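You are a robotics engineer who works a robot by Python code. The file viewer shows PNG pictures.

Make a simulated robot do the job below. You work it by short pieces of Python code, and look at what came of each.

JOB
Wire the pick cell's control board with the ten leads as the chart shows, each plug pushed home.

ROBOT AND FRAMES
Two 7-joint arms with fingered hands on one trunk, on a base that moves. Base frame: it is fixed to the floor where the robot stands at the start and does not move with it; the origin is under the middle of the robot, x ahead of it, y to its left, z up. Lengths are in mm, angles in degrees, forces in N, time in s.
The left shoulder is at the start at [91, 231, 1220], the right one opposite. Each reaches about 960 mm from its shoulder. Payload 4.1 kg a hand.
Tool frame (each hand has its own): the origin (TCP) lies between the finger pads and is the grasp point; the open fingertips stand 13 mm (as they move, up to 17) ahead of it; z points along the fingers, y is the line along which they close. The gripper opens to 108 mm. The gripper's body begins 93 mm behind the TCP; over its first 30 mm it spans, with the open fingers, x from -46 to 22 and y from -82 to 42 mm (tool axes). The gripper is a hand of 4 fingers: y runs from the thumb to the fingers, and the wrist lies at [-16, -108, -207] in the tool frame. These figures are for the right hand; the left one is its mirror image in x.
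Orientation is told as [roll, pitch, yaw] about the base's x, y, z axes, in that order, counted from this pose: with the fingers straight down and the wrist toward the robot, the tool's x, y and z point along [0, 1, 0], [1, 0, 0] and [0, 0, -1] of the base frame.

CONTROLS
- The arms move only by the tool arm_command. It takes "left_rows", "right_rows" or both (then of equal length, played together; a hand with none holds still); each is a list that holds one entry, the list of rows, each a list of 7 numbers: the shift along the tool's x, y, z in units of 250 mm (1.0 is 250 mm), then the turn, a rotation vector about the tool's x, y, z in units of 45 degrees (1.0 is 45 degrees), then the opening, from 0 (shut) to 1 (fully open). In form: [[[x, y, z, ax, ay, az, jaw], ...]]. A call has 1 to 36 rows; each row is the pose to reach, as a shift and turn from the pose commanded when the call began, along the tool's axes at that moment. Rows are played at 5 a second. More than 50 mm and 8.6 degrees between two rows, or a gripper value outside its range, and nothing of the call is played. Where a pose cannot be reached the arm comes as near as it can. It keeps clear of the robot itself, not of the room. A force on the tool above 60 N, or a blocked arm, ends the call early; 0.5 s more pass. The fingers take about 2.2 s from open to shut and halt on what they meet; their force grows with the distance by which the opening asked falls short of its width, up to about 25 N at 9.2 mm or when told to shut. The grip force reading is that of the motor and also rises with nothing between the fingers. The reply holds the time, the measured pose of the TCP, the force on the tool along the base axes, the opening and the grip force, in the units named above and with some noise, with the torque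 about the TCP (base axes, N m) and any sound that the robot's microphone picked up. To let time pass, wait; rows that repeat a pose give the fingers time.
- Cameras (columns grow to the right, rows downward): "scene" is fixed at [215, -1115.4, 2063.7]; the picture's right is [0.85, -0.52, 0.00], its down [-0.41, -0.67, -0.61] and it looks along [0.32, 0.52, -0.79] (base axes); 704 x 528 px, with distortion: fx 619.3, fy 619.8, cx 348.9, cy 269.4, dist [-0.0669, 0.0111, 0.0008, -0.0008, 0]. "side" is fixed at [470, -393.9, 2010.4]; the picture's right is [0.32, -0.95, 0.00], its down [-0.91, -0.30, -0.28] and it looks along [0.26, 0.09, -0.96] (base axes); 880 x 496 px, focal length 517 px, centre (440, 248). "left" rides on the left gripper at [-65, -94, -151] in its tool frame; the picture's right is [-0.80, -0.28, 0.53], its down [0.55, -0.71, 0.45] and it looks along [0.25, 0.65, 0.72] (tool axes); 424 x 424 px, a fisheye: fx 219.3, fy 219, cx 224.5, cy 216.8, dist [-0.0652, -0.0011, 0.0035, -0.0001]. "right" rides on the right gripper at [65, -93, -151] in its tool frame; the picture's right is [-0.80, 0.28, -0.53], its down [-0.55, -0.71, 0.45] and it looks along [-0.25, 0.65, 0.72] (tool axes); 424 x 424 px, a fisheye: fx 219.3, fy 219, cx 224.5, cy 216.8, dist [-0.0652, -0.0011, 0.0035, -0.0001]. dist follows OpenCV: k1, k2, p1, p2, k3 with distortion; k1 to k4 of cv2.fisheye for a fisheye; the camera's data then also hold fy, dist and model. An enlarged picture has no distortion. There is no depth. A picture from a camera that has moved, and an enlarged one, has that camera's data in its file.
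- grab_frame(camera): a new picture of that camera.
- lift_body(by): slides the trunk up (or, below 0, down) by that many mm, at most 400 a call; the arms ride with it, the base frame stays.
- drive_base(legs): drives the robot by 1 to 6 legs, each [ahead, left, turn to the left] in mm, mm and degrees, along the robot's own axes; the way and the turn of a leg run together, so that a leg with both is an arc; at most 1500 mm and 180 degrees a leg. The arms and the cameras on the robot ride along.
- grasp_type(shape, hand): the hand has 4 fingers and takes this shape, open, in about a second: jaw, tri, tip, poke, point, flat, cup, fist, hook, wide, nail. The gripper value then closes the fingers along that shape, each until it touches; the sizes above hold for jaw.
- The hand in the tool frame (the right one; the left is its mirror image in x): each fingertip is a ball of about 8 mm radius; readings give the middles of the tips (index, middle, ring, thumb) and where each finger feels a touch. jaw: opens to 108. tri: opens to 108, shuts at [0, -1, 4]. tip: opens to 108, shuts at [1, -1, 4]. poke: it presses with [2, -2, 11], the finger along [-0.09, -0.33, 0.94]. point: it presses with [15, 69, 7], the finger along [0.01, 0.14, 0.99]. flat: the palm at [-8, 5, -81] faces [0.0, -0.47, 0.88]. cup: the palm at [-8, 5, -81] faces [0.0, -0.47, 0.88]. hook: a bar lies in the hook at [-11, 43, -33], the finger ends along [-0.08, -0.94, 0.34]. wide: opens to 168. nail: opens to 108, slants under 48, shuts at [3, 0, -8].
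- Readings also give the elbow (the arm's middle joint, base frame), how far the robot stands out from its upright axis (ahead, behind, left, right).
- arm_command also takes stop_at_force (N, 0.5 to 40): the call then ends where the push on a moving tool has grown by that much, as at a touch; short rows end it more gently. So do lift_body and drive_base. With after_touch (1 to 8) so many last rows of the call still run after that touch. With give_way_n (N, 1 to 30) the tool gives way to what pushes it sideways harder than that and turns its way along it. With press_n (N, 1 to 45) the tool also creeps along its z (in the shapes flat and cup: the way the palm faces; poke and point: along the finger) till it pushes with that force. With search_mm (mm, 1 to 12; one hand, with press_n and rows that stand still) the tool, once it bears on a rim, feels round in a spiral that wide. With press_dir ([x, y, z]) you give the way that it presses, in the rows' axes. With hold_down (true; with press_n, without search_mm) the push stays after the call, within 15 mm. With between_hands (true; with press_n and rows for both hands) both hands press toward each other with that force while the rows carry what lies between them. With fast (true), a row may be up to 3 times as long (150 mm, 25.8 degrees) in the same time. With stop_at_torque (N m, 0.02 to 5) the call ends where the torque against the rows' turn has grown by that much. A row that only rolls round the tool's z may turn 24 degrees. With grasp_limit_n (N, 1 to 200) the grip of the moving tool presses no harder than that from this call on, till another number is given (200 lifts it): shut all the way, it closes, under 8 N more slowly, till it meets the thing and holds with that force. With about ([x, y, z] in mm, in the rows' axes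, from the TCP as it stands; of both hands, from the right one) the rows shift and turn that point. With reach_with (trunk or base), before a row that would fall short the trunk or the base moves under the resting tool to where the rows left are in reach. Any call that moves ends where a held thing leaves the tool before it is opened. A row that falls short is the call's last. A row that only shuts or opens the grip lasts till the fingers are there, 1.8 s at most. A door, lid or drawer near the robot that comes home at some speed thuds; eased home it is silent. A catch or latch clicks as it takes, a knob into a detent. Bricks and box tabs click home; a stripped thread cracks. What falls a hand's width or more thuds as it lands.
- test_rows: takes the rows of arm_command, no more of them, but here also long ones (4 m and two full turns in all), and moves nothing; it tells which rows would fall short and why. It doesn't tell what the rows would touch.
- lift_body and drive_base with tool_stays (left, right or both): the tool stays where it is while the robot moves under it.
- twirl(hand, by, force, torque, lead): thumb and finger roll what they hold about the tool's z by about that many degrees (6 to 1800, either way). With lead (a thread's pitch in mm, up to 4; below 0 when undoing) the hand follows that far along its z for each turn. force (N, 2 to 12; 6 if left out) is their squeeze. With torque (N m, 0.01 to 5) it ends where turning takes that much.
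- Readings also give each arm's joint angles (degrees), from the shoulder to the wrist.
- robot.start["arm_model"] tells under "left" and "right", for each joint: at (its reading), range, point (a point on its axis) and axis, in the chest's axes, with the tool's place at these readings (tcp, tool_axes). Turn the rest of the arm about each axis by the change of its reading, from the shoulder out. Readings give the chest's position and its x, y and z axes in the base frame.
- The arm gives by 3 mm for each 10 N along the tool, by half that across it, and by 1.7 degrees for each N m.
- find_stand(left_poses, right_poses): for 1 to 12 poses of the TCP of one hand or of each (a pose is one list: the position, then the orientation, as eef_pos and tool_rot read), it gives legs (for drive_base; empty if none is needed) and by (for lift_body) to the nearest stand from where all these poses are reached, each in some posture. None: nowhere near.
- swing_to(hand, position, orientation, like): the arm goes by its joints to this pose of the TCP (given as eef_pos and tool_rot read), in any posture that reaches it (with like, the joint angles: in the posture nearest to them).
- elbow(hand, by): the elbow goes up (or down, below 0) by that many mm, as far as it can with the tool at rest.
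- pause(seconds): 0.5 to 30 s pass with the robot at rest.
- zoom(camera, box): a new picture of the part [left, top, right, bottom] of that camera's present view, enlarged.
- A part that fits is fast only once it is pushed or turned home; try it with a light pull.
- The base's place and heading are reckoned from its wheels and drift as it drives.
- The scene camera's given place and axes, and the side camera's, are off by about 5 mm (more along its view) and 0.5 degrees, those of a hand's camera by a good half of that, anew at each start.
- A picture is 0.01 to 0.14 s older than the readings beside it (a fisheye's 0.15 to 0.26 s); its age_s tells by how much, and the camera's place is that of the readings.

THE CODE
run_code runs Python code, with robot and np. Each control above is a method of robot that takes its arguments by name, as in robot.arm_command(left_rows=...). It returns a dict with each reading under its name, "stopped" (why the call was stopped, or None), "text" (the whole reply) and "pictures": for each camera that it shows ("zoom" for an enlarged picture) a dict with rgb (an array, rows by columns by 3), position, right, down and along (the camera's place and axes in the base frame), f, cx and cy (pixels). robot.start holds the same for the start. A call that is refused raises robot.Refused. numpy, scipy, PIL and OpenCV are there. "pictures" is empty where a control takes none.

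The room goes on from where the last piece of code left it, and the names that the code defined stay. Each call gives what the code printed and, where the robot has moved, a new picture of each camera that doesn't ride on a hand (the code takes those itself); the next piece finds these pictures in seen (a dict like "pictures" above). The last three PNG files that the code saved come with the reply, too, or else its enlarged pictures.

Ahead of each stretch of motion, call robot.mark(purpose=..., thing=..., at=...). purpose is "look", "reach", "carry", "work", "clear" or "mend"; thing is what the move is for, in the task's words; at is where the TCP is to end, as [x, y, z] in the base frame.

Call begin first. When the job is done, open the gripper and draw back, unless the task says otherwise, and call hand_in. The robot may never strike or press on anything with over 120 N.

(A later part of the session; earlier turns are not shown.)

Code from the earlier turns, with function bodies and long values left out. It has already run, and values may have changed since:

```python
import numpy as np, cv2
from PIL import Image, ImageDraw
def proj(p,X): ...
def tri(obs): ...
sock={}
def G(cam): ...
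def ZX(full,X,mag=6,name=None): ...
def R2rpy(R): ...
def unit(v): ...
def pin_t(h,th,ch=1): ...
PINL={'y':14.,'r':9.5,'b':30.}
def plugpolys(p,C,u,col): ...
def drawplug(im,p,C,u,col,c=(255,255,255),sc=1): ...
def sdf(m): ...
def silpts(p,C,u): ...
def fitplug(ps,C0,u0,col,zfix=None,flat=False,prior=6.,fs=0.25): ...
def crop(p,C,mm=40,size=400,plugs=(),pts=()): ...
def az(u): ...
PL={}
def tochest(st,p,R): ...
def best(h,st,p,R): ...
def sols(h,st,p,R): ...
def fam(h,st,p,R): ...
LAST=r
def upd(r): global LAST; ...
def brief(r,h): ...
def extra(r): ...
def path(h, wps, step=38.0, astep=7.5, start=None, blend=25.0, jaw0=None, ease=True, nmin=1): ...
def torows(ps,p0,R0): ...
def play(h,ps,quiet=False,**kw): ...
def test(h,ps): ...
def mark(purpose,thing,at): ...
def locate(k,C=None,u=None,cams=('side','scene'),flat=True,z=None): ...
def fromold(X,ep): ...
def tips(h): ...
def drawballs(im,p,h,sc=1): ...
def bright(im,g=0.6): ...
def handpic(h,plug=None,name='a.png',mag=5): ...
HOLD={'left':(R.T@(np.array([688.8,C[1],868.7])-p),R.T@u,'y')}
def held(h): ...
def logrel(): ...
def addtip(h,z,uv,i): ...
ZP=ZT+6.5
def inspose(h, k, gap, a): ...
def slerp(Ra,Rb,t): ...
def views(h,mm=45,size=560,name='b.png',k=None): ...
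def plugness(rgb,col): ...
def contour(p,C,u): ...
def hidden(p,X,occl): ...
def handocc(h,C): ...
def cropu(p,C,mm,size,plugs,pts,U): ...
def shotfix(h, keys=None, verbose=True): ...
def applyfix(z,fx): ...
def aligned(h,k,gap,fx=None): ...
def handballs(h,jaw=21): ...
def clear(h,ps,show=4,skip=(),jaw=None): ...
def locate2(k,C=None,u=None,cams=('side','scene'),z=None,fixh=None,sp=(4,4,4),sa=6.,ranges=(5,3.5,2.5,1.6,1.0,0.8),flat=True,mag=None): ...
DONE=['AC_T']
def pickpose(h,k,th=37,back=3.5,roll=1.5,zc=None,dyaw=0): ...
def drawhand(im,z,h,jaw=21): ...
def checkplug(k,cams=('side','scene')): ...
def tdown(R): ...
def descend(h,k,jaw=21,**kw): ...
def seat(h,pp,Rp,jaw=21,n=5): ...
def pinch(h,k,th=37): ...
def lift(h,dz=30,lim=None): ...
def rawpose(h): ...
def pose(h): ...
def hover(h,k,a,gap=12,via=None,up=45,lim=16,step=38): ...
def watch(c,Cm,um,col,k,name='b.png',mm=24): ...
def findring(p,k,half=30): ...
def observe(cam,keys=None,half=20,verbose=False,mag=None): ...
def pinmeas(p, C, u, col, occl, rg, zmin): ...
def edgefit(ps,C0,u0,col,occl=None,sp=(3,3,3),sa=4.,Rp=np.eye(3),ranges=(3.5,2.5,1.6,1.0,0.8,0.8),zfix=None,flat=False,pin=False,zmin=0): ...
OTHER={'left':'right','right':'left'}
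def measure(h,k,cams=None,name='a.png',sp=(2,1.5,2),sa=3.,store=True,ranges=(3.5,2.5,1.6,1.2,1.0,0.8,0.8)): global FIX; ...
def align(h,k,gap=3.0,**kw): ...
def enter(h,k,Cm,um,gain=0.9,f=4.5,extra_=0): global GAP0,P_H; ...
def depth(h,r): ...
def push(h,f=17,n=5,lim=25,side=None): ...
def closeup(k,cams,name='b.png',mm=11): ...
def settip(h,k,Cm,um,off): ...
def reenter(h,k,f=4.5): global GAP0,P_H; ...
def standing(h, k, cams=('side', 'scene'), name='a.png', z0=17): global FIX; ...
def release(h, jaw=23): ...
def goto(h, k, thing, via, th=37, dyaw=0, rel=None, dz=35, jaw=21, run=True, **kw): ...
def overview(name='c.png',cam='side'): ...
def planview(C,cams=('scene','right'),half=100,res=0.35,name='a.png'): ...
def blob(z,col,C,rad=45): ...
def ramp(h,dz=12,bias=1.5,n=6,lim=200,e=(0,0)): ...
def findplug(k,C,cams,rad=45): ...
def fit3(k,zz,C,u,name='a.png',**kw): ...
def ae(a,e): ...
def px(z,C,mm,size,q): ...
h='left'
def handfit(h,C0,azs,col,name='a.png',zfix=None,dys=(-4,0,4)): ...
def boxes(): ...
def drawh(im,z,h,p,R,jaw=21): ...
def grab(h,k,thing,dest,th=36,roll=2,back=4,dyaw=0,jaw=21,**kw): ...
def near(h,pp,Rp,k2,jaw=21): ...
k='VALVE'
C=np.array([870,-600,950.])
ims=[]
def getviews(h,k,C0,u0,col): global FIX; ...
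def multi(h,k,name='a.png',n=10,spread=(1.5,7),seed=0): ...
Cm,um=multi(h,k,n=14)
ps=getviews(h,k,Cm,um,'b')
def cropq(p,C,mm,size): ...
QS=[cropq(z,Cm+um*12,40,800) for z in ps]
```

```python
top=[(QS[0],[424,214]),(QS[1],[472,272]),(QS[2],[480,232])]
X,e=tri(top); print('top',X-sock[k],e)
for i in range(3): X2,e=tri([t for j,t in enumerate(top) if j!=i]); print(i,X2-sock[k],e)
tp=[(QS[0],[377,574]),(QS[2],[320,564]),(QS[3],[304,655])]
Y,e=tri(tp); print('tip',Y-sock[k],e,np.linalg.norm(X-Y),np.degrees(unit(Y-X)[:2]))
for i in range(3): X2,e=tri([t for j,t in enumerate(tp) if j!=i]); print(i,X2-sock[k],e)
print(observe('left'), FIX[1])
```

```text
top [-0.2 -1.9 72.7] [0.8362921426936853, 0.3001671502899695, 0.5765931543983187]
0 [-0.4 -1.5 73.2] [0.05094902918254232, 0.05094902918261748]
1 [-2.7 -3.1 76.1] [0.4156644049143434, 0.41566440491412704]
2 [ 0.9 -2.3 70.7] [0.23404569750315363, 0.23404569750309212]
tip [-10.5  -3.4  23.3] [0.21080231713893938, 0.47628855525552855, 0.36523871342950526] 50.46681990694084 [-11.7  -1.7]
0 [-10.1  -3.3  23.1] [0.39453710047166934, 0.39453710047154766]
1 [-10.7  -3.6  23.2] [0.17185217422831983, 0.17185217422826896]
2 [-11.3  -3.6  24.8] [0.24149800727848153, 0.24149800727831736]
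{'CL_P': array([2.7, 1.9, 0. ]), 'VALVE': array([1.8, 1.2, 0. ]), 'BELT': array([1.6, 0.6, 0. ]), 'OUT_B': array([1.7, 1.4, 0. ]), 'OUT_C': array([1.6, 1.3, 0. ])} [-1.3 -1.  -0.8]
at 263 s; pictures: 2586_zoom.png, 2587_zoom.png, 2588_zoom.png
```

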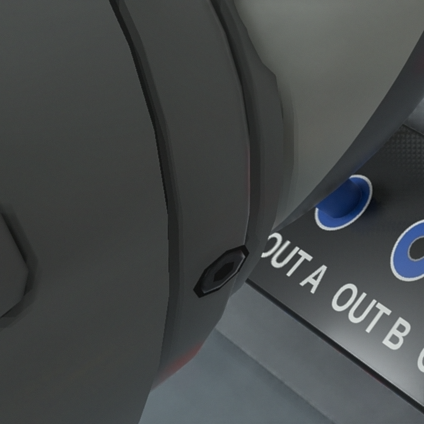

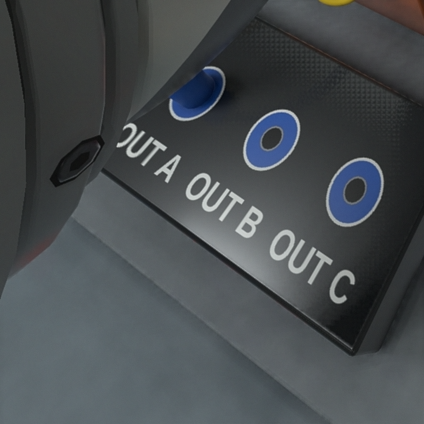

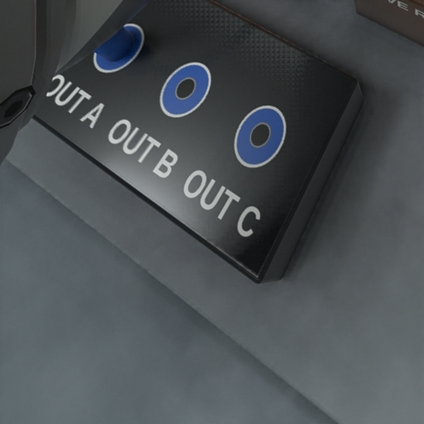

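```python
top=sock[k]+[-0.3,-1.7,73]; u=unit(Y-top); C=top+13*u; Rc,t,p=FIX; R=Rc@pose(h)[1]
c=R.T@(C-p-t); ut=R.T@u; print(c,ut)
ut2=unit(ut+[0,0.07,0]); HOLD[h]=(c+[0,0.5,0],ut2,'b')
pa,Ra=aligned(h,k,7); ps=path(h,[(pa,Ra,0)],step=6,astep=2.5); ps+=[ps[-1]]*2
t=test(h,ps+[(pa-[0,0,45],Ra,0)]); print(R2rpy(Ra))
if 'every row' in t['text']:
    r=play(h,ps,quiet=True,grasp_limit_n=22); brief(r,h); print(r['left_touch'],r['left_fingertips'])
    Cm,um=multi(h,k,n=8,spread=(1.2,5))
```

```text
[-1.2 -3.9  4.4] [ 0.6 -0.2  0.7]
test: every row is in reach
left fingertips at the last pose, as now bent (base frame): [[886.0, -650.0, 934.0], [840.0, -617.0, 976.0], [828.0, -603.0, 969.0], [866.0, -660.0, 932.0]]
[-41.8 -10.4  34.2]
left t 264.8 pos [874.6, -651.1, 981.0] rot [-41.6, -10.2, 34.3] F [0.8, -0.8, 0.1] T [0.0, 0.03, 0.0] open 4.7 grip 10.1 q [97, 7, -93, 47, -137, 57, -45]  
[[-3.4, 5.1, 5.0], None, None, [-2.3, -7.3, 5.1]] [[-2.2, 10.3, 5.4], [8.8, -1.5, -62.7], [27.2, -3.8, -70.7], [0.5, -12.8, 2.8]]
234 tool [-2.4 -3.7  5. ] tip [ 3.  -0.6  9. ] lean [4.2 1.2] {'n': [27, 33, 34, 27], 'pin': [0, 2, 0, 4], 'rms': 0.12, 'tipsd': [0.21, 0.1, 0.23]}
234 tool [-2.4 -3.6  5. ] tip [ 3.  -0.6  9. ] lean [4.2 1.2] {'n': [27, 33, 34, 27], 'pin': [0, 2, 0, 4], 'rms': 0.12, 'tipsd': [0.22, 0.1, 0.21]}
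234 tool [-2.4 -3.7  5. ] tip [ 3.  -0.6  9.1] lean [4.2 1.2] {'n': [27, 33, 34, 27], 'pin': [0, 2, 0, 4], 'rms': 0.12, 'tipsd': [0.21, 0.1, 0.23]}
234 tool [-2.4 -3.7  5. ] tip [ 2.9 -0.6  9. ] lean [4.1 1.2] {'n': [27, 33, 34, 27], 'pin': [0, 2, 0, 4], 'rms': 0.12, 'tipsd': [0.21, 0.1, 0.22]}
at 265 s; pictures: scene, side, a.png
```

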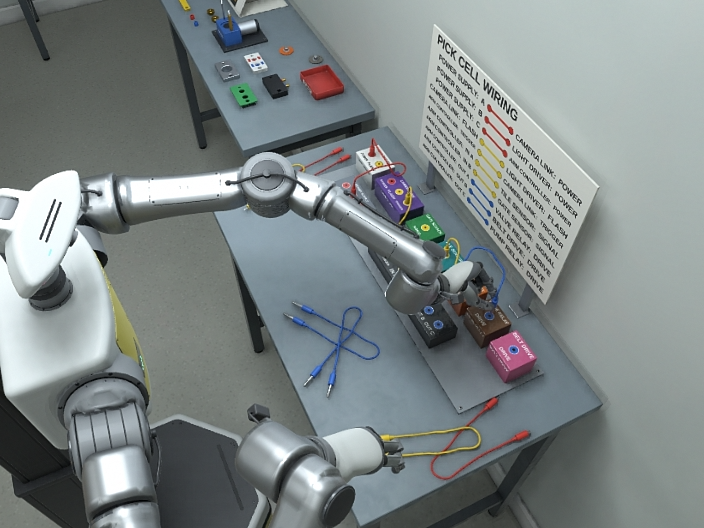

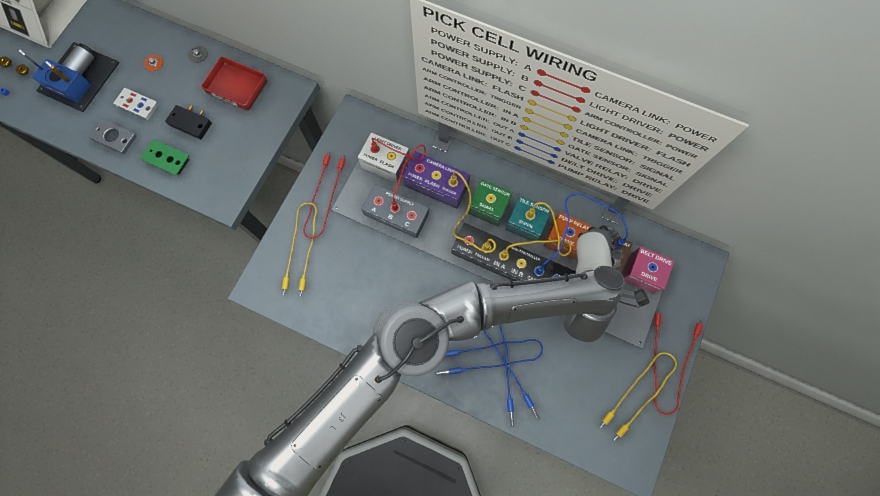

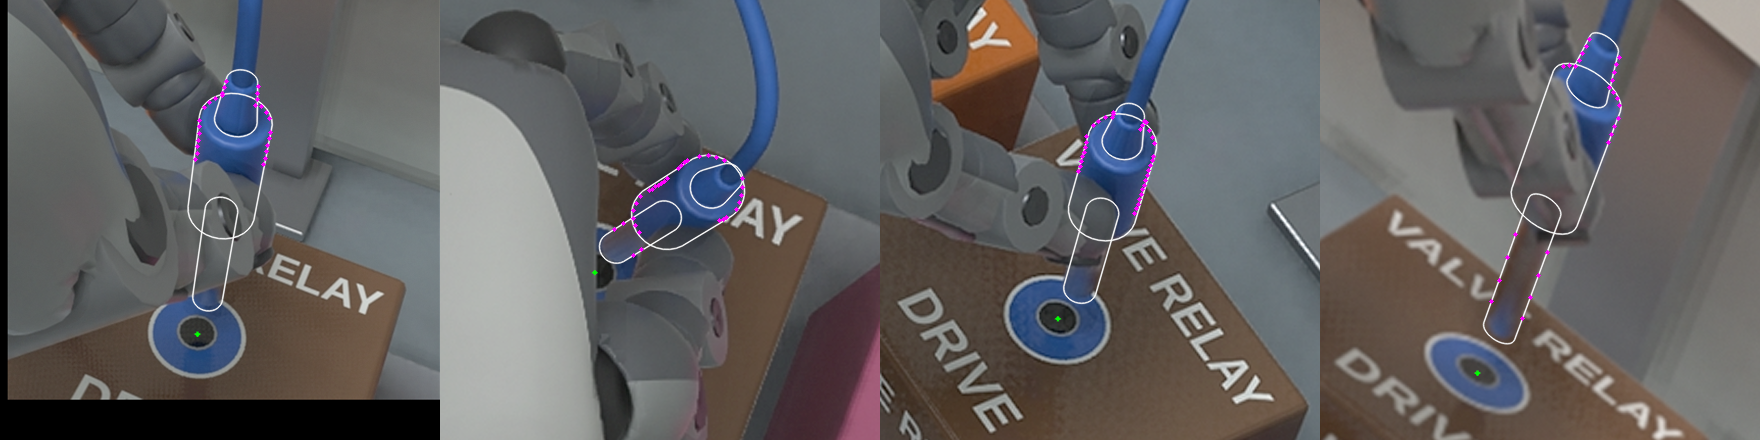

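```python
Cm,um=align(h,k); closeup(k,('scene','right','side')); print(LAST['left_touch'],LAST['left_fingertips'])
```

```text
left t 266.5 pos [876.4, -649.7, 976.0] rot [-40.3, -6.3, 34.0] F [0.3, 0.5, 0.6] T [0.02, 0.03, 0.01] open 4.8 grip 10.0 q [96, 8, -91, 45, -133, 56, -49]  
shot 6 shift [ 0.6 -1.5  1.6] rot [-0.02, -0.02, -0.05] res 0.07
shot 8 shift [ 0.5 -0.6 -1.3] rot [0.09, -0.03, 0.2] res 0.15
plug in tool [-2.5 -3.3  5.2] theta 40.5 side -6.3 {'n': [29, 33, 32, 23], 'pin': [0, 1, 1, 4], 'rms': 0.12, 'tipsd': [0.24, 0.11, 0.25]}
tip - socket [0.5 0.9 2.9] lean xy deg [-0.1  0.2]
[[-2.5, 4.8, 5.3], None, None, [-1.9, -7.0, 5.1]] [[-2.2, 10.3, 5.4], [8.8, -1.5, -62.7], [27.2, -3.8, -70.7], [0.5, -12.8, 2.8]]
at 266 s; pictures: scene, side, a.png, b.png
```

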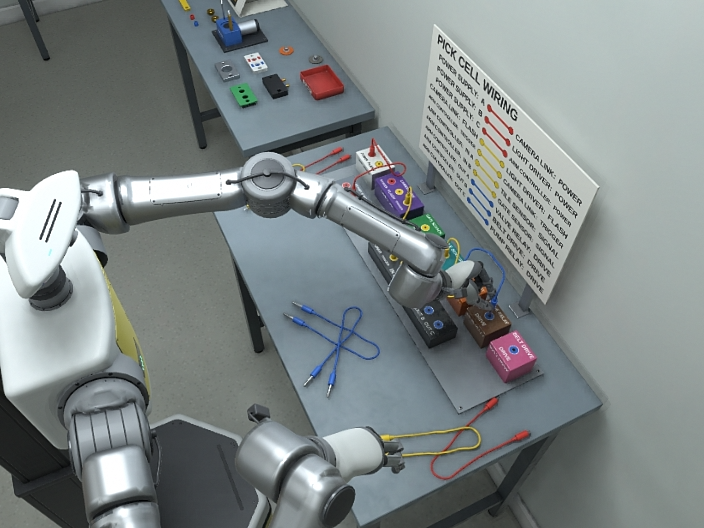

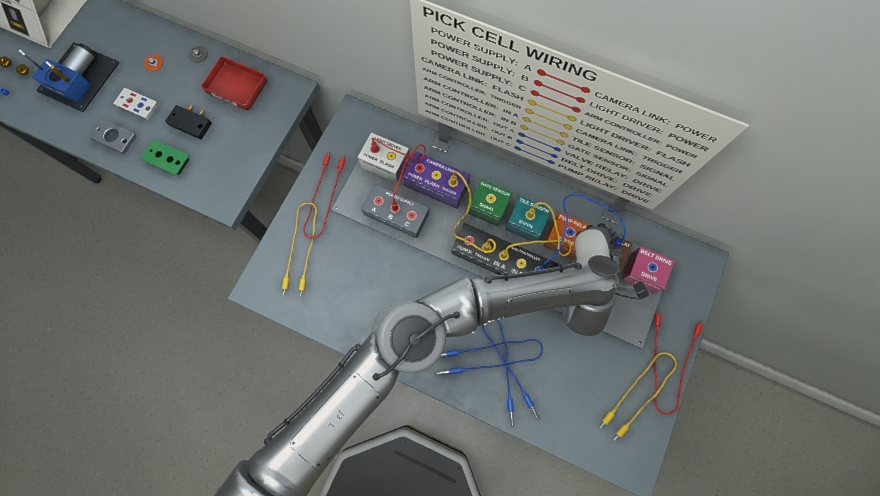

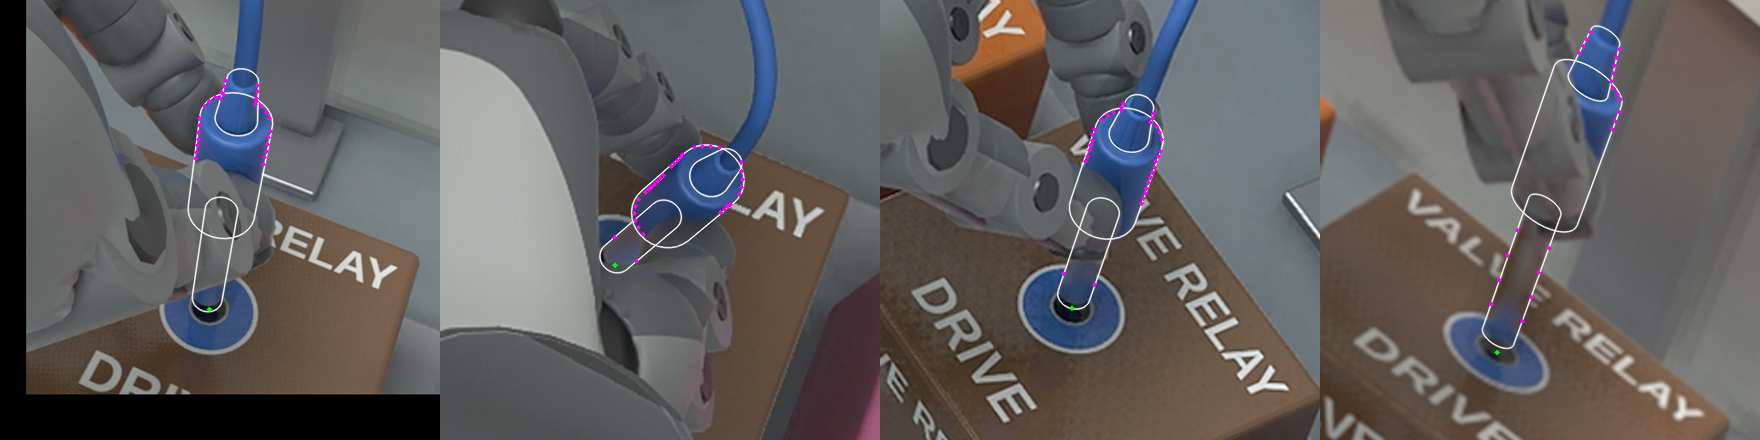

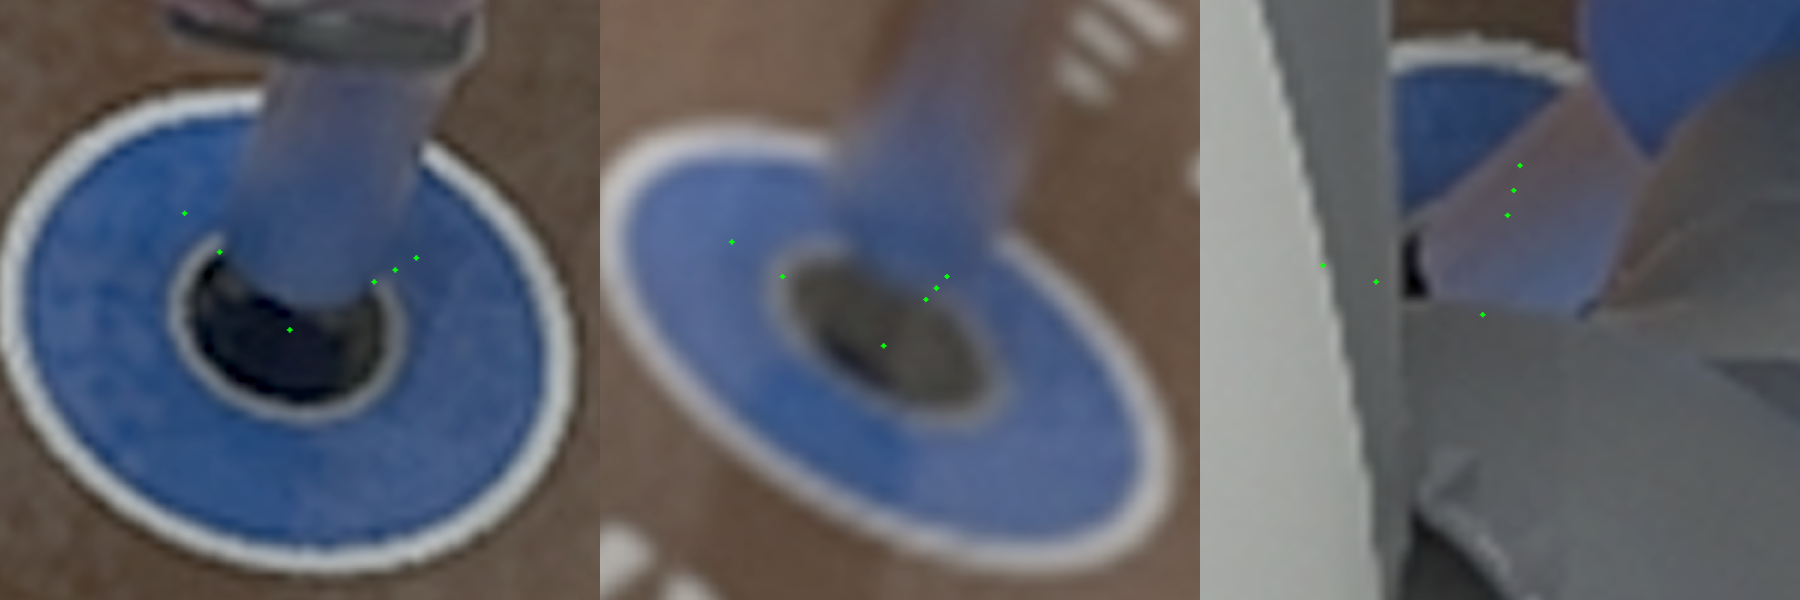

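```python
mark('work','blue plug into VALVE RELAY',pose(h)[0]-[0,0,33])
r=enter(h,k,Cm,um,gain=0.7); dp=depth(h,r)
if dp>8:
    r=ramp(h,19,0.8,8); dp=depth(h,r)
C,d=standing(h,k,z0=44-max(dp,0)); print(r['left_fingertips'])
```

```text
left t 269.4 pos [875.3, -650.8, 957.9] rot [-40.3, -6.3, 34.0] F [-1.2, 0.7, -3.6] T [0.02, -0.01, -0.01] open 3.4 grip 17.5 q [94, 6, -91, 43, -134, 55, -48] STOP stopped in row 12 (left hand): the force on the tool changed by as much as was asked; the commanded pose now lies on the row's line, as far along as the tool got
 depth by arm 14.0 shift [-0.  -1.4] touch [[-1.6, 5.3, 5.4], None, None, [-2.1, -6.9, 4.9]] heard None mean None
 depth by arm 14.0 shift [-0.  -1.4] touch [[-1.6, 5.3, 5.4], None, None, [-2.1, -6.9, 4.9]] heard None mean None
left t 271.5 pos [874.0, -650.9, 947.7] rot [-40.8, -6.4, 34.2] F [-6.0, 3.4, 13.0] T [-0.06, -0.03, 0.01] open 2.3 grip 25.0 q [93, 5, -92, 42, -135, 54, -48]  
 depth by arm 24.4 shift [-1.3 -1.1] touch [[-3.0, 5.9, 6.6], None, None, [-2.1, -6.6, 4.6]] heard None mean None
 depth by arm 24.4 shift [-1.3 -1.1] touch [[-3.0, 5.9, 6.6], None, None, [-2.1, -6.6, 4.6]] heard None mean None
gap under shoulder 7.1 off [0.5 0. ] | plug from pinch: forward 2.7 side -2.1 up 0.7 [30, 25, 34]
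[[-1.6, 8.9, 4.9], [8.8, -1.5, -62.7], [27.2, -3.8, -70.7], [-0.4, -10.5, 2.3]]
at 271 s; pictures: scene, side, a.png
```

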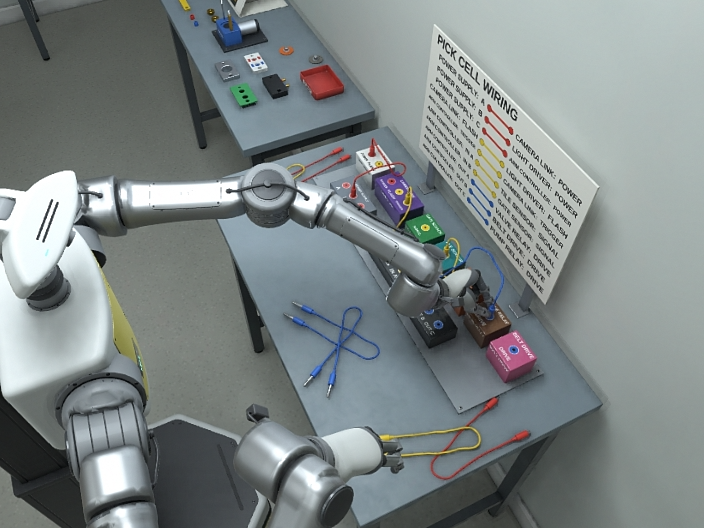

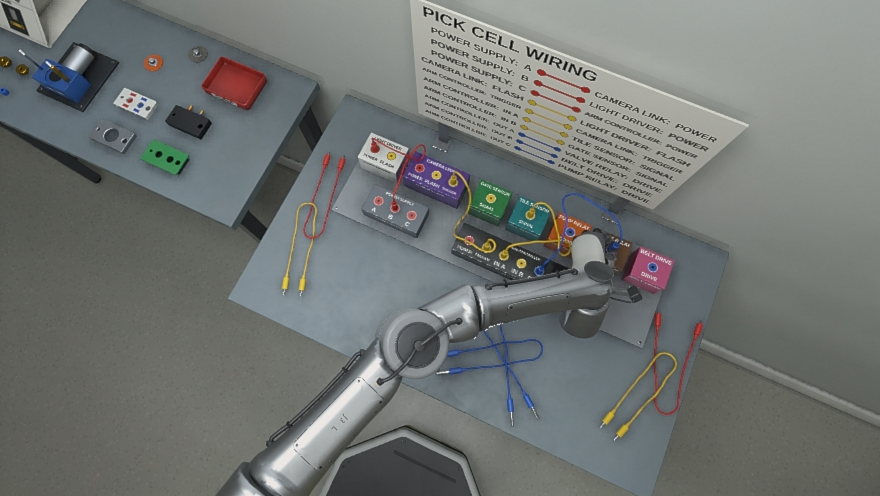

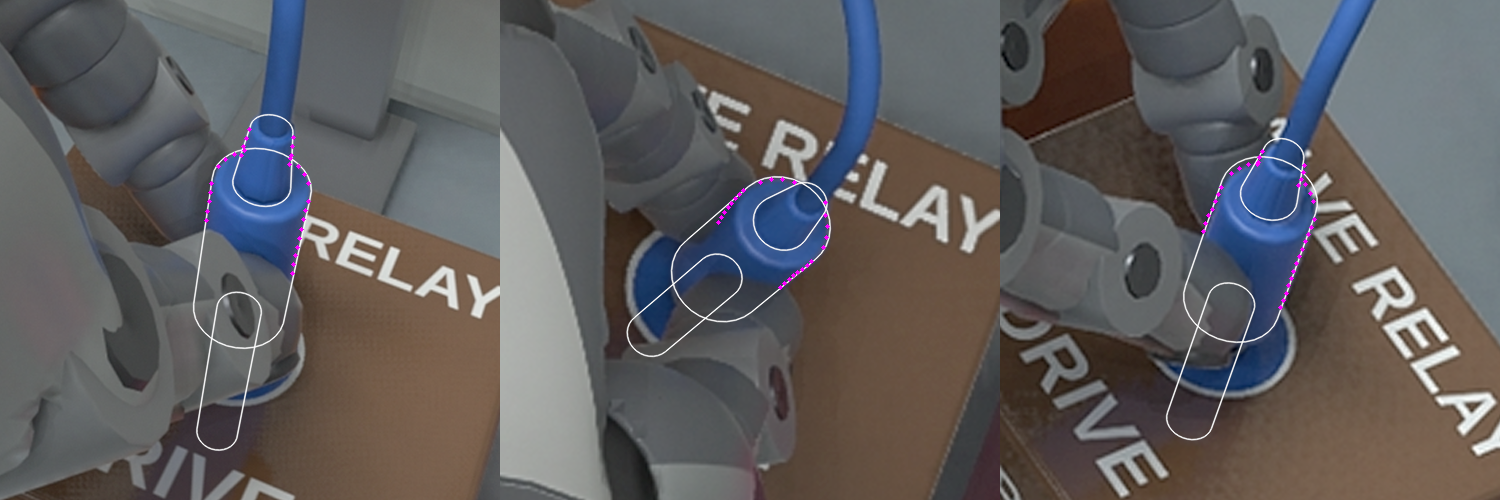

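```python
r=ramp(h,12,0.8,6,e=(-0.5,0)); C,d=standing(h,k,z0=13.5); print(r['left_fingertips'])
```

```text
left t 273.3 pos [875.1, -650.0, 939.7] rot [-40.7, -6.5, 34.4] F [-6.5, 6.1, 20.1] T [-0.03, -0.02, 0.05] open 2.9 grip 24.9 q [93, 4, -92, 41, -136, 53, -47]  
 depth by arm 32.3 shift [-0.8 -0.7] touch [[-2.3, 5.3, 5.1], None, None, [-2.1, -6.4, 4.7]] heard snap mean None
gap under shoulder -0.1 off [ 0.6 -0.1] | plug from pinch: forward 2.9 side -2.0 up 1.7 [31, 23, 29]
[[-1.6, 8.9, 4.9], [8.8, -1.5, -62.7], [27.2, -3.8, -70.7], [-0.4, -10.5, 2.3]]
at 273 s; pictures: scene, side, a.png
```

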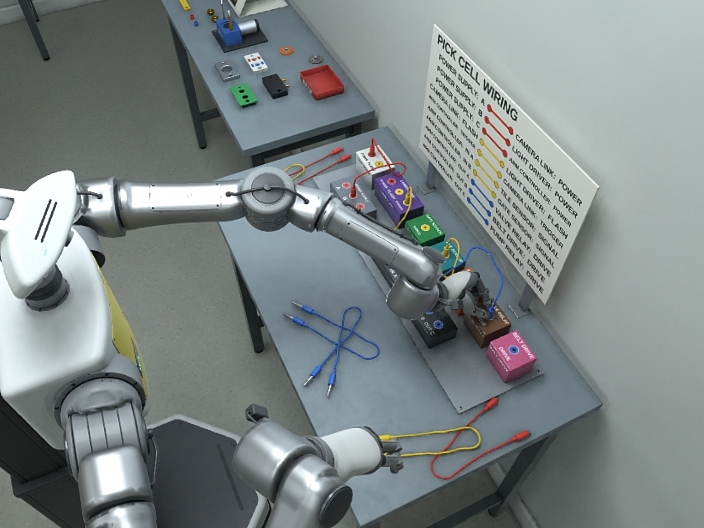

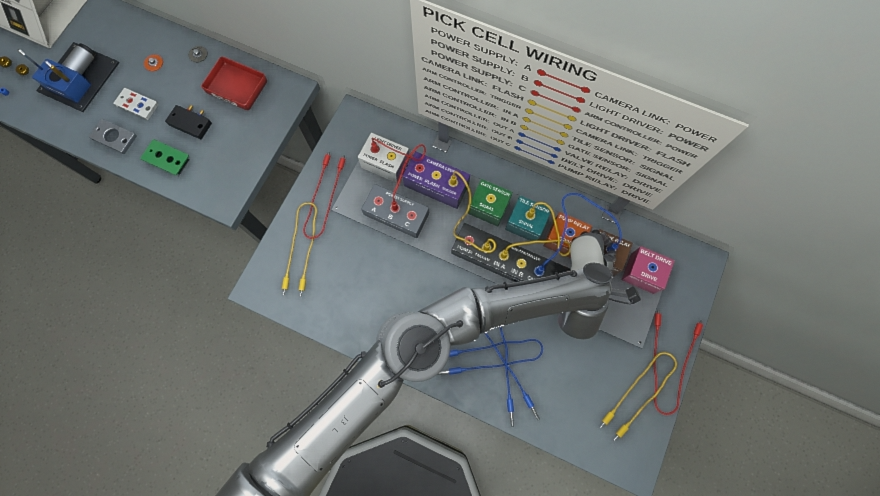

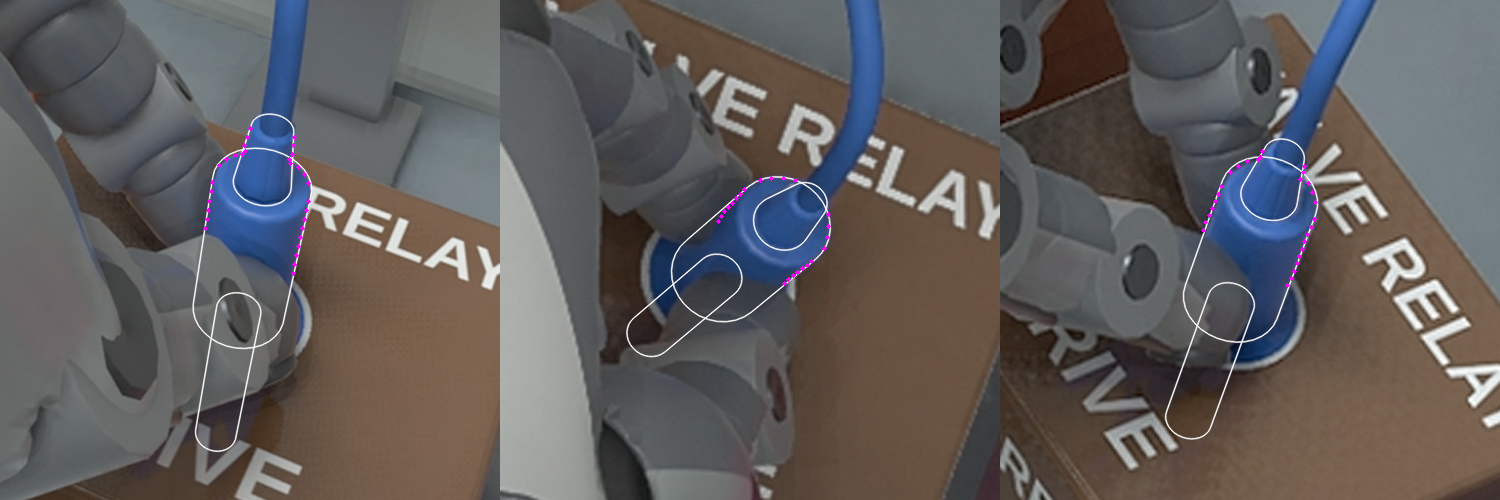

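```python
DONE.append('VALVE')
ims=[locate2('R1a',C=[902,33,ZP],u=5,z=ZP),locate2('R1b',C=[905,-5,ZP],u=5,z=ZP)]
Image.fromarray(np.vstack(ims)).save('a.png')
pp,Rp=pickpose(h,'R1b',th=36,back=4,roll=2); print(pp,R2rpy(Rp)); near(h,pp,Rp,'R1a')
via=[(800,-610,1050,0.03),(740,-380,1080,0.35),(800,-100,1050,0.85)]
r=goto(h,'R1b','red lead, first plug',via=via,th=36,roll=2,back=4,rel='blue plug in VALVE RELAY',run=False)
```

```text
R1a [901.7  34.3 867. ] az 5.0 el -0.0 {'n': [57, 55], 'pin': [], 'rms': 0.17, 'tipsd': [0.12, 0.21, 0.12]}
R1b [904.8  -3.6 867. ] az 5.1 el -0.0 {'n': [57, 56], 'pin': [], 'rms': 0.23, 'tipsd': [0.14, 0.22, 0.12]}
[897.2  -4.2 870.9] [ 54.   -2.  -84.9]
near R1a (np.float64(4.4135911343854985), 'thumb')
pick clear: index/plate 2@0, index/table 7@0, itip/plate 8@0, thumb/table 12@0
way clear: index/mLD 21@22
test: every row is in reach
left fingertips at the last pose, as now bent (base frame): [[904.0, -15.0, 855.0], [855.0, -7.0, 903.0], [859.0, -4.0, 922.0], [900.0, 5.0, 856.0]]
at 273 s; pictures: scene, side, a.png
```

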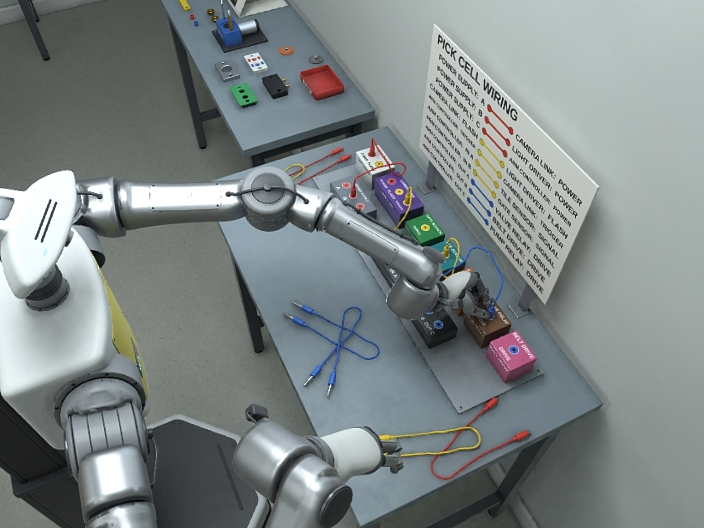

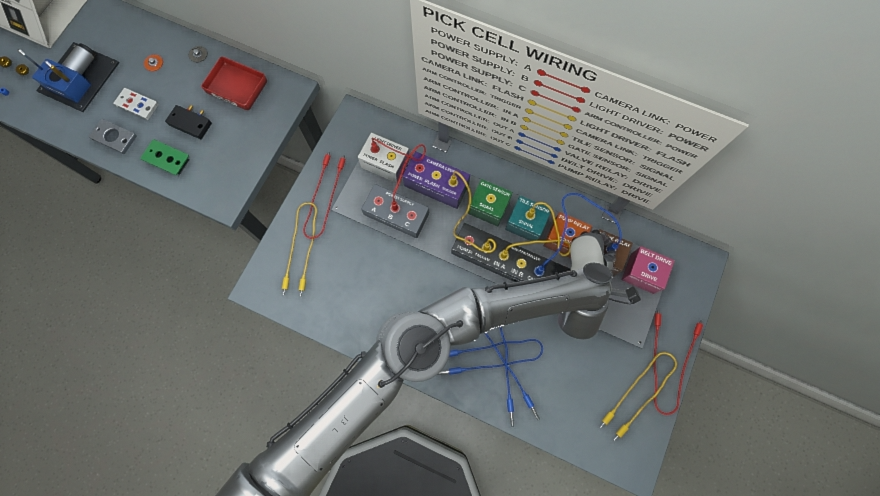

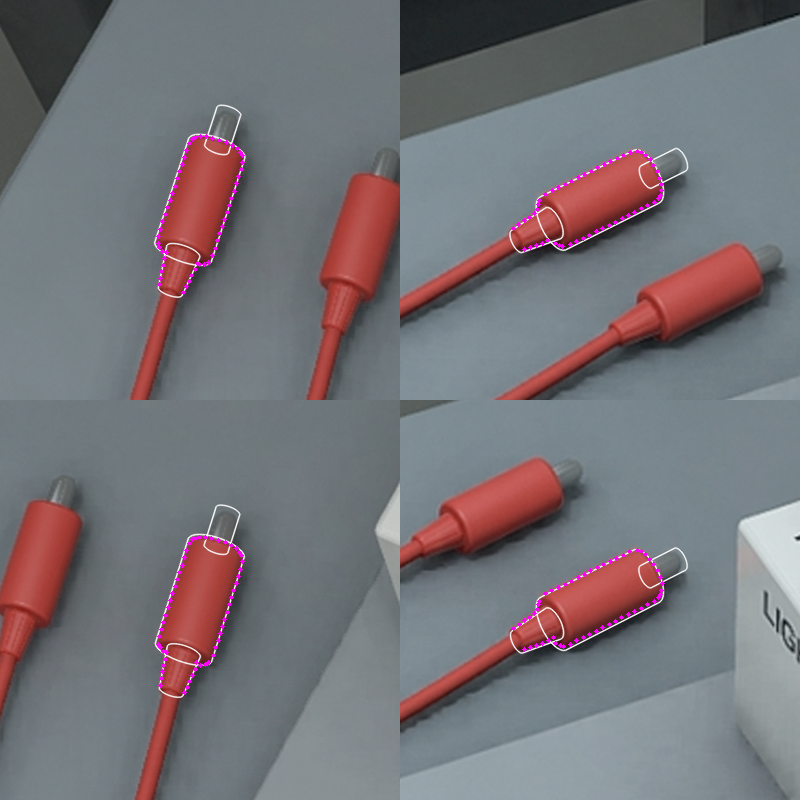

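```python
via=[(825,-640,1050,0.03),(740,-400,1085,0.35),(800,-100,1050,0.85)]
r=goto(h,'R1b','red lead, first plug',via=via,th=36,roll=2,back=4,rel='blue plug in VALVE RELAY')
handpic(h,(PL['R1b'][0],PL['R1b'][1],'r'),'a.png',mag=4); shotfix(h)
```

```text
pick clear: index/plate 2@0, index/table 7@0, itip/plate 8@0, thumb/table 12@0
way clear: index/mLD 21@22
test: every row is in reach
left fingertips at the last pose, as now bent (base frame): [[904.0, -15.0, 855.0], [855.0, -7.0, 903.0], [859.0, -4.0, 922.0], [900.0, 5.0, 856.0]]
left t 281.2 pos [900.5, -0.7, 904.7] rot [54.2, -2.1, -85.0] F [0.3, 0.0, 0.5] T [0.01, 0.0, 0.0] open 23.4 grip 0.1 q [79, 69, -109, 60, -156, -31, -167]  
no sockets seen
at 281 s; pictures: scene, side, a.png
```

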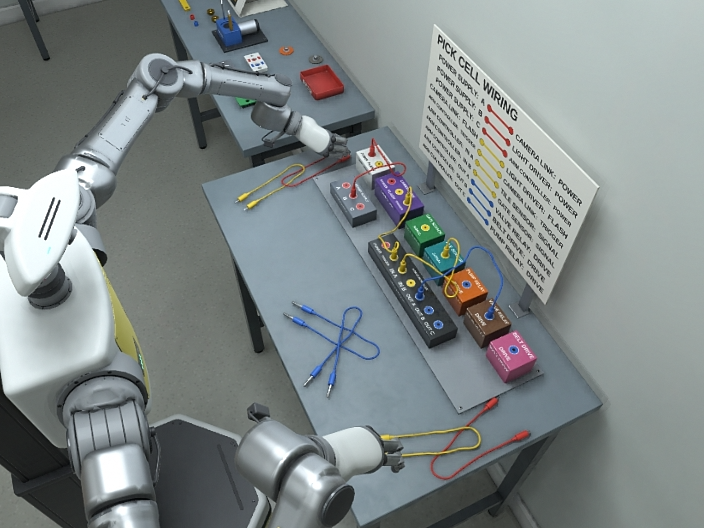

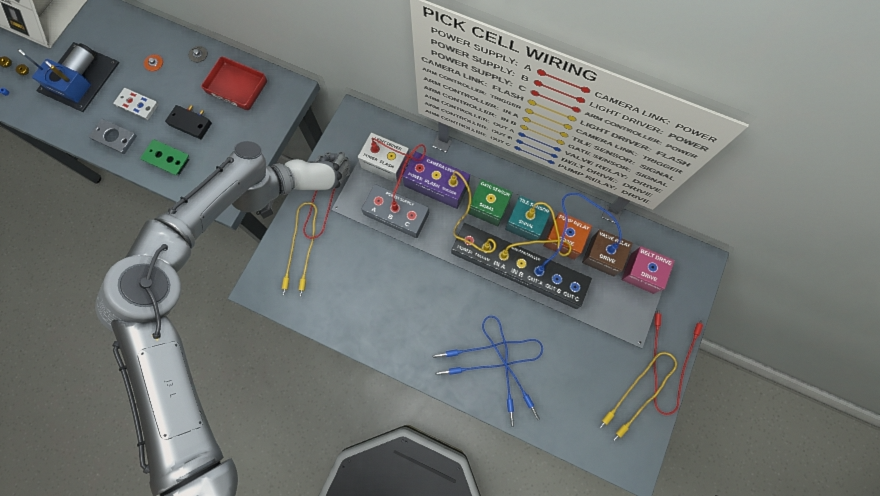

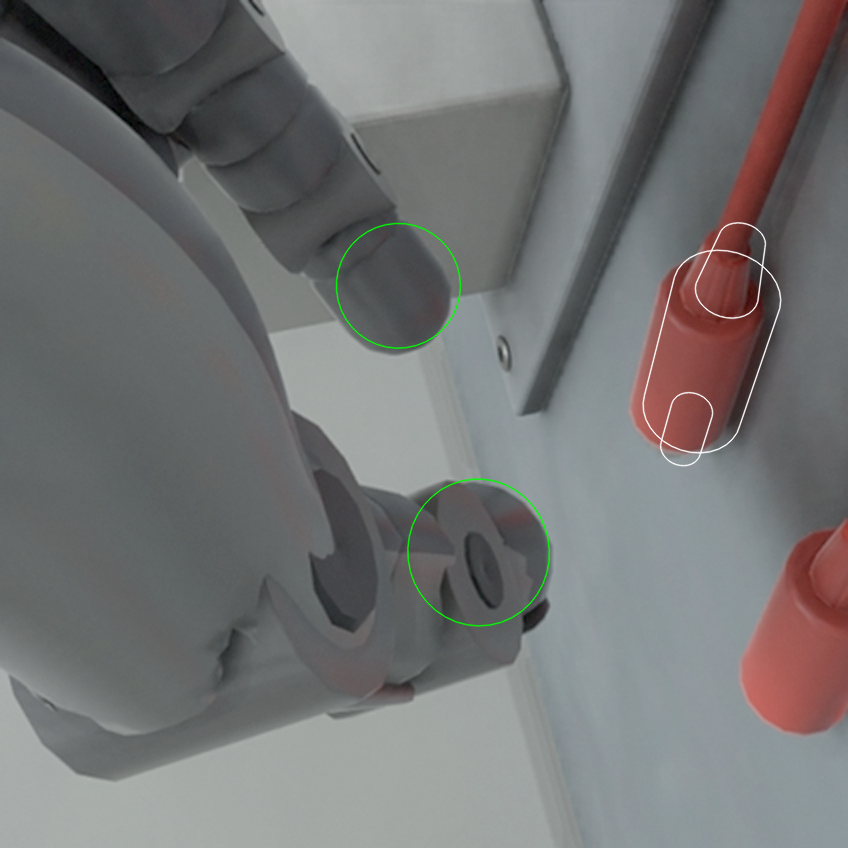

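```python
t=test(h,path(h,[(pp-[0,0,2],Rp,21)],step=11))
if 'every row' in t['text']: grab(h,'R1b','red lead, first plug to POWER SUPPLY A','PS_A')
```

```text
test: every row is in reach
left fingertips at the last pose, as now bent (base frame): [[901.0, -21.0, 867.0], [861.0, 0.0, 905.0], [863.0, 4.0, 925.0], [898.0, 17.0, 867.0]]
left t 282.9 pos [897.4, -4.5, 874.3] rot [54.2, -2.1, -85.1] F [-0.3, -0.6, 0.4] T [-0.03, 0.0, 0.01] open 23.4 grip 0.1 q [75, 67, -107, 58, -155, -31, -170]  
 miss [-0.5 -2.5  0.2] touch None
left t 284.2 pos [897.1, -1.5, 870.5] rot [54.3, -1.9, -85.0] F [-2.0, 0.2, 4.7] T [0.12, 0.0, 0.07] open 19.9 grip 0.1 q [74, 67, -106, 57, -155, -31, -170]  
 tips z [8.8 8.9] touch [None, None, None, [-2.8, -22.5, 13.6]] mean [-0.3, -0.14, 2.15]
left t 285.5 pos [897.0, -0.3, 871.2] rot [54.1, -2.1, -84.9] F [1.3, 0.8, 3.1] T [0.05, -0.02, -0.02] open 6.6 grip 6.1 q [74, 67, -106, 57, -155, -32, -170]  
 touch [[-2.2, 6.1, 5.4], None, None, [-1.6, -8.7, 7.1]] tips [[-2.0, 11.2, 6.3], [-0.1, -13.6, 3.0]]
 hold [ 1.6 -1.3  8.8] [0.586, 0.001, 0.81]
 tips z [5.4 8. ]
left t 286.6 pos [897.0, -3.7, 884.1] rot [53.9, -2.3, -84.9] F [0.4, 0.0, -1.0] T [0.0, 0.0, 0.01] open 5.4 grip 5.4 q [76, 68, -107, 58, -156, -31, -168]  
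 touch [[-1.8, 5.6, 5.1], None, None, [-1.7, -7.2, 4.9]] tips [[-0.8, 11.3, 4.5], [0.4, -13.9, 3.5]]
at 287 s; pictures: scene, side, a.png
```

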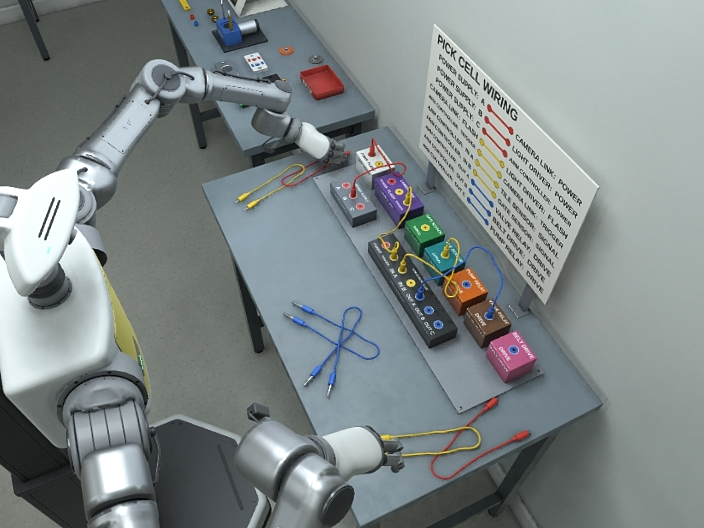

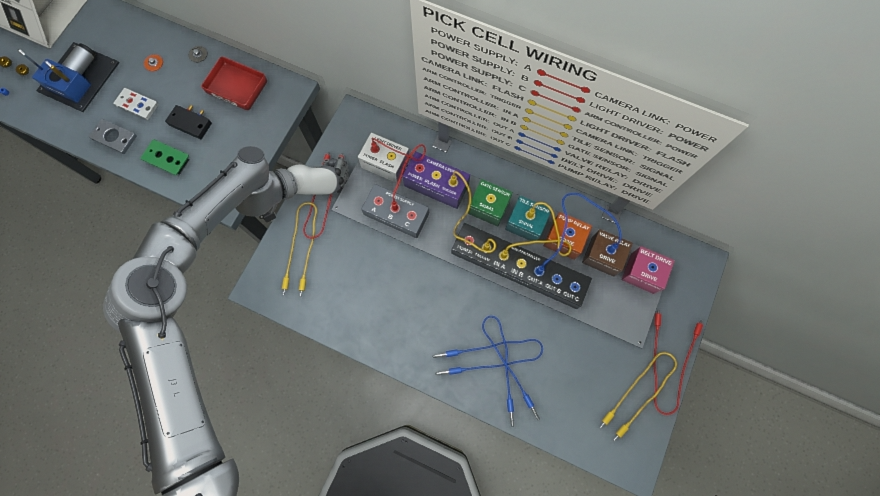

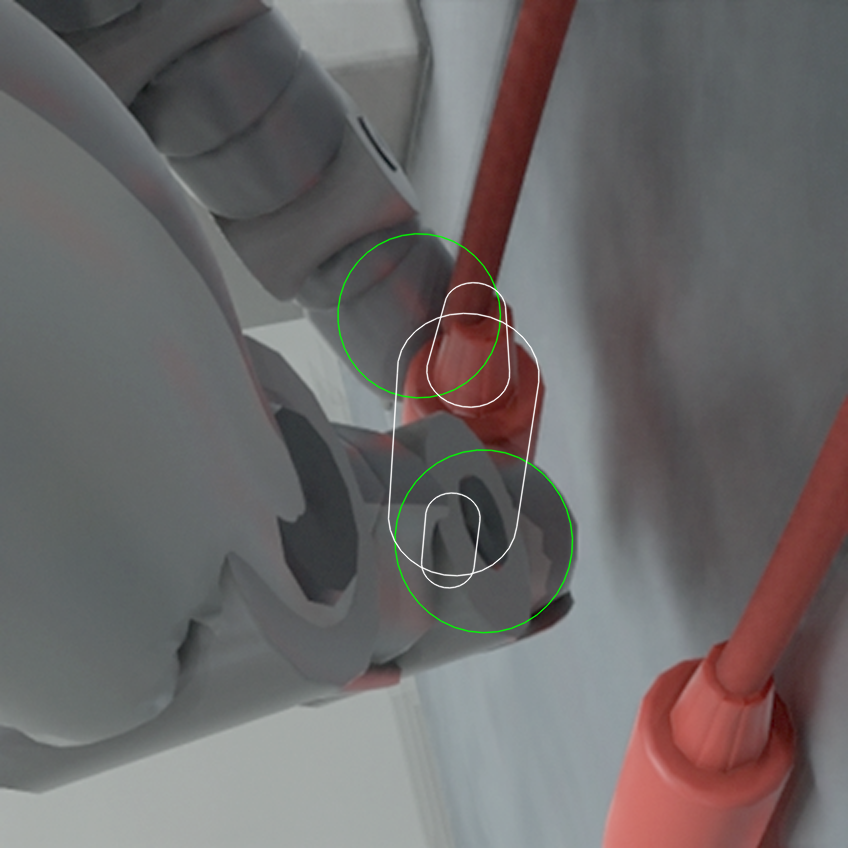

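```python
k='PS_A'; HOLD[h]=(np.array([0.8,-2.0,8.5]),pin_t(h,37),'r')
r=hover(h,k,-50,gap=14,via=[(870,-5,955,0.2),(825,-70,1005,0.7),(822,-120,990,0.97)],lim=12)
if r: print(r['left_fingertips']); Cm,um=measure(h,k,sa=4)
```

```text
clear: ttip/plugPS_B 21@20, itip/plate 24@0
test: every row is in reach
left fingertips at the last pose, as now bent (base frame): [[838.0, -121.0, 949.0], [796.0, -93.0, 996.0], [783.0, -80.0, 991.0], [819.0, -136.0, 948.0]]
left t 291.5 pos [828.1, -126.1, 951.2] rot [-37.0, -0.1, 40.1] F [0.2, -0.7, 0.3] T [0.0, -0.02, 0.02] open 3.8 grip 5.6 q [51, 72, -51, 95, -135, 52, -75]  
 touch [[-1.8, 5.6, 6.2], None, None, [-1.9, -5.8, 5.5]] None
[[-0.7, 11.6, 4.7], [9.1, -3.2, -62.8], [26.7, -4.6, -69.8], [-0.1, -12.2, 4.3]]
shot 6 shift [-0.1 -2.1 -0.6] rot [-0.04, 0.01, -0.07] res 0.07
shot 7 shift [-1.  -1.   0.4] rot [0.06, 0.04, 0.08] res 0.1
plug in tool [ 1.1 -2.3 10.2] theta 37.0 side -1.3 {'n': [24, 26, 37, 30], 'pin': [0, 0, 0, 1], 'rms': 0.19, 'tipsd': [0.45, 0.48, 0.3]}
tip - socket [-0.7 -0.6 13.7] lean xy deg [-1.  -0.8]
at 292 s; pictures: scene, side, a.png
```

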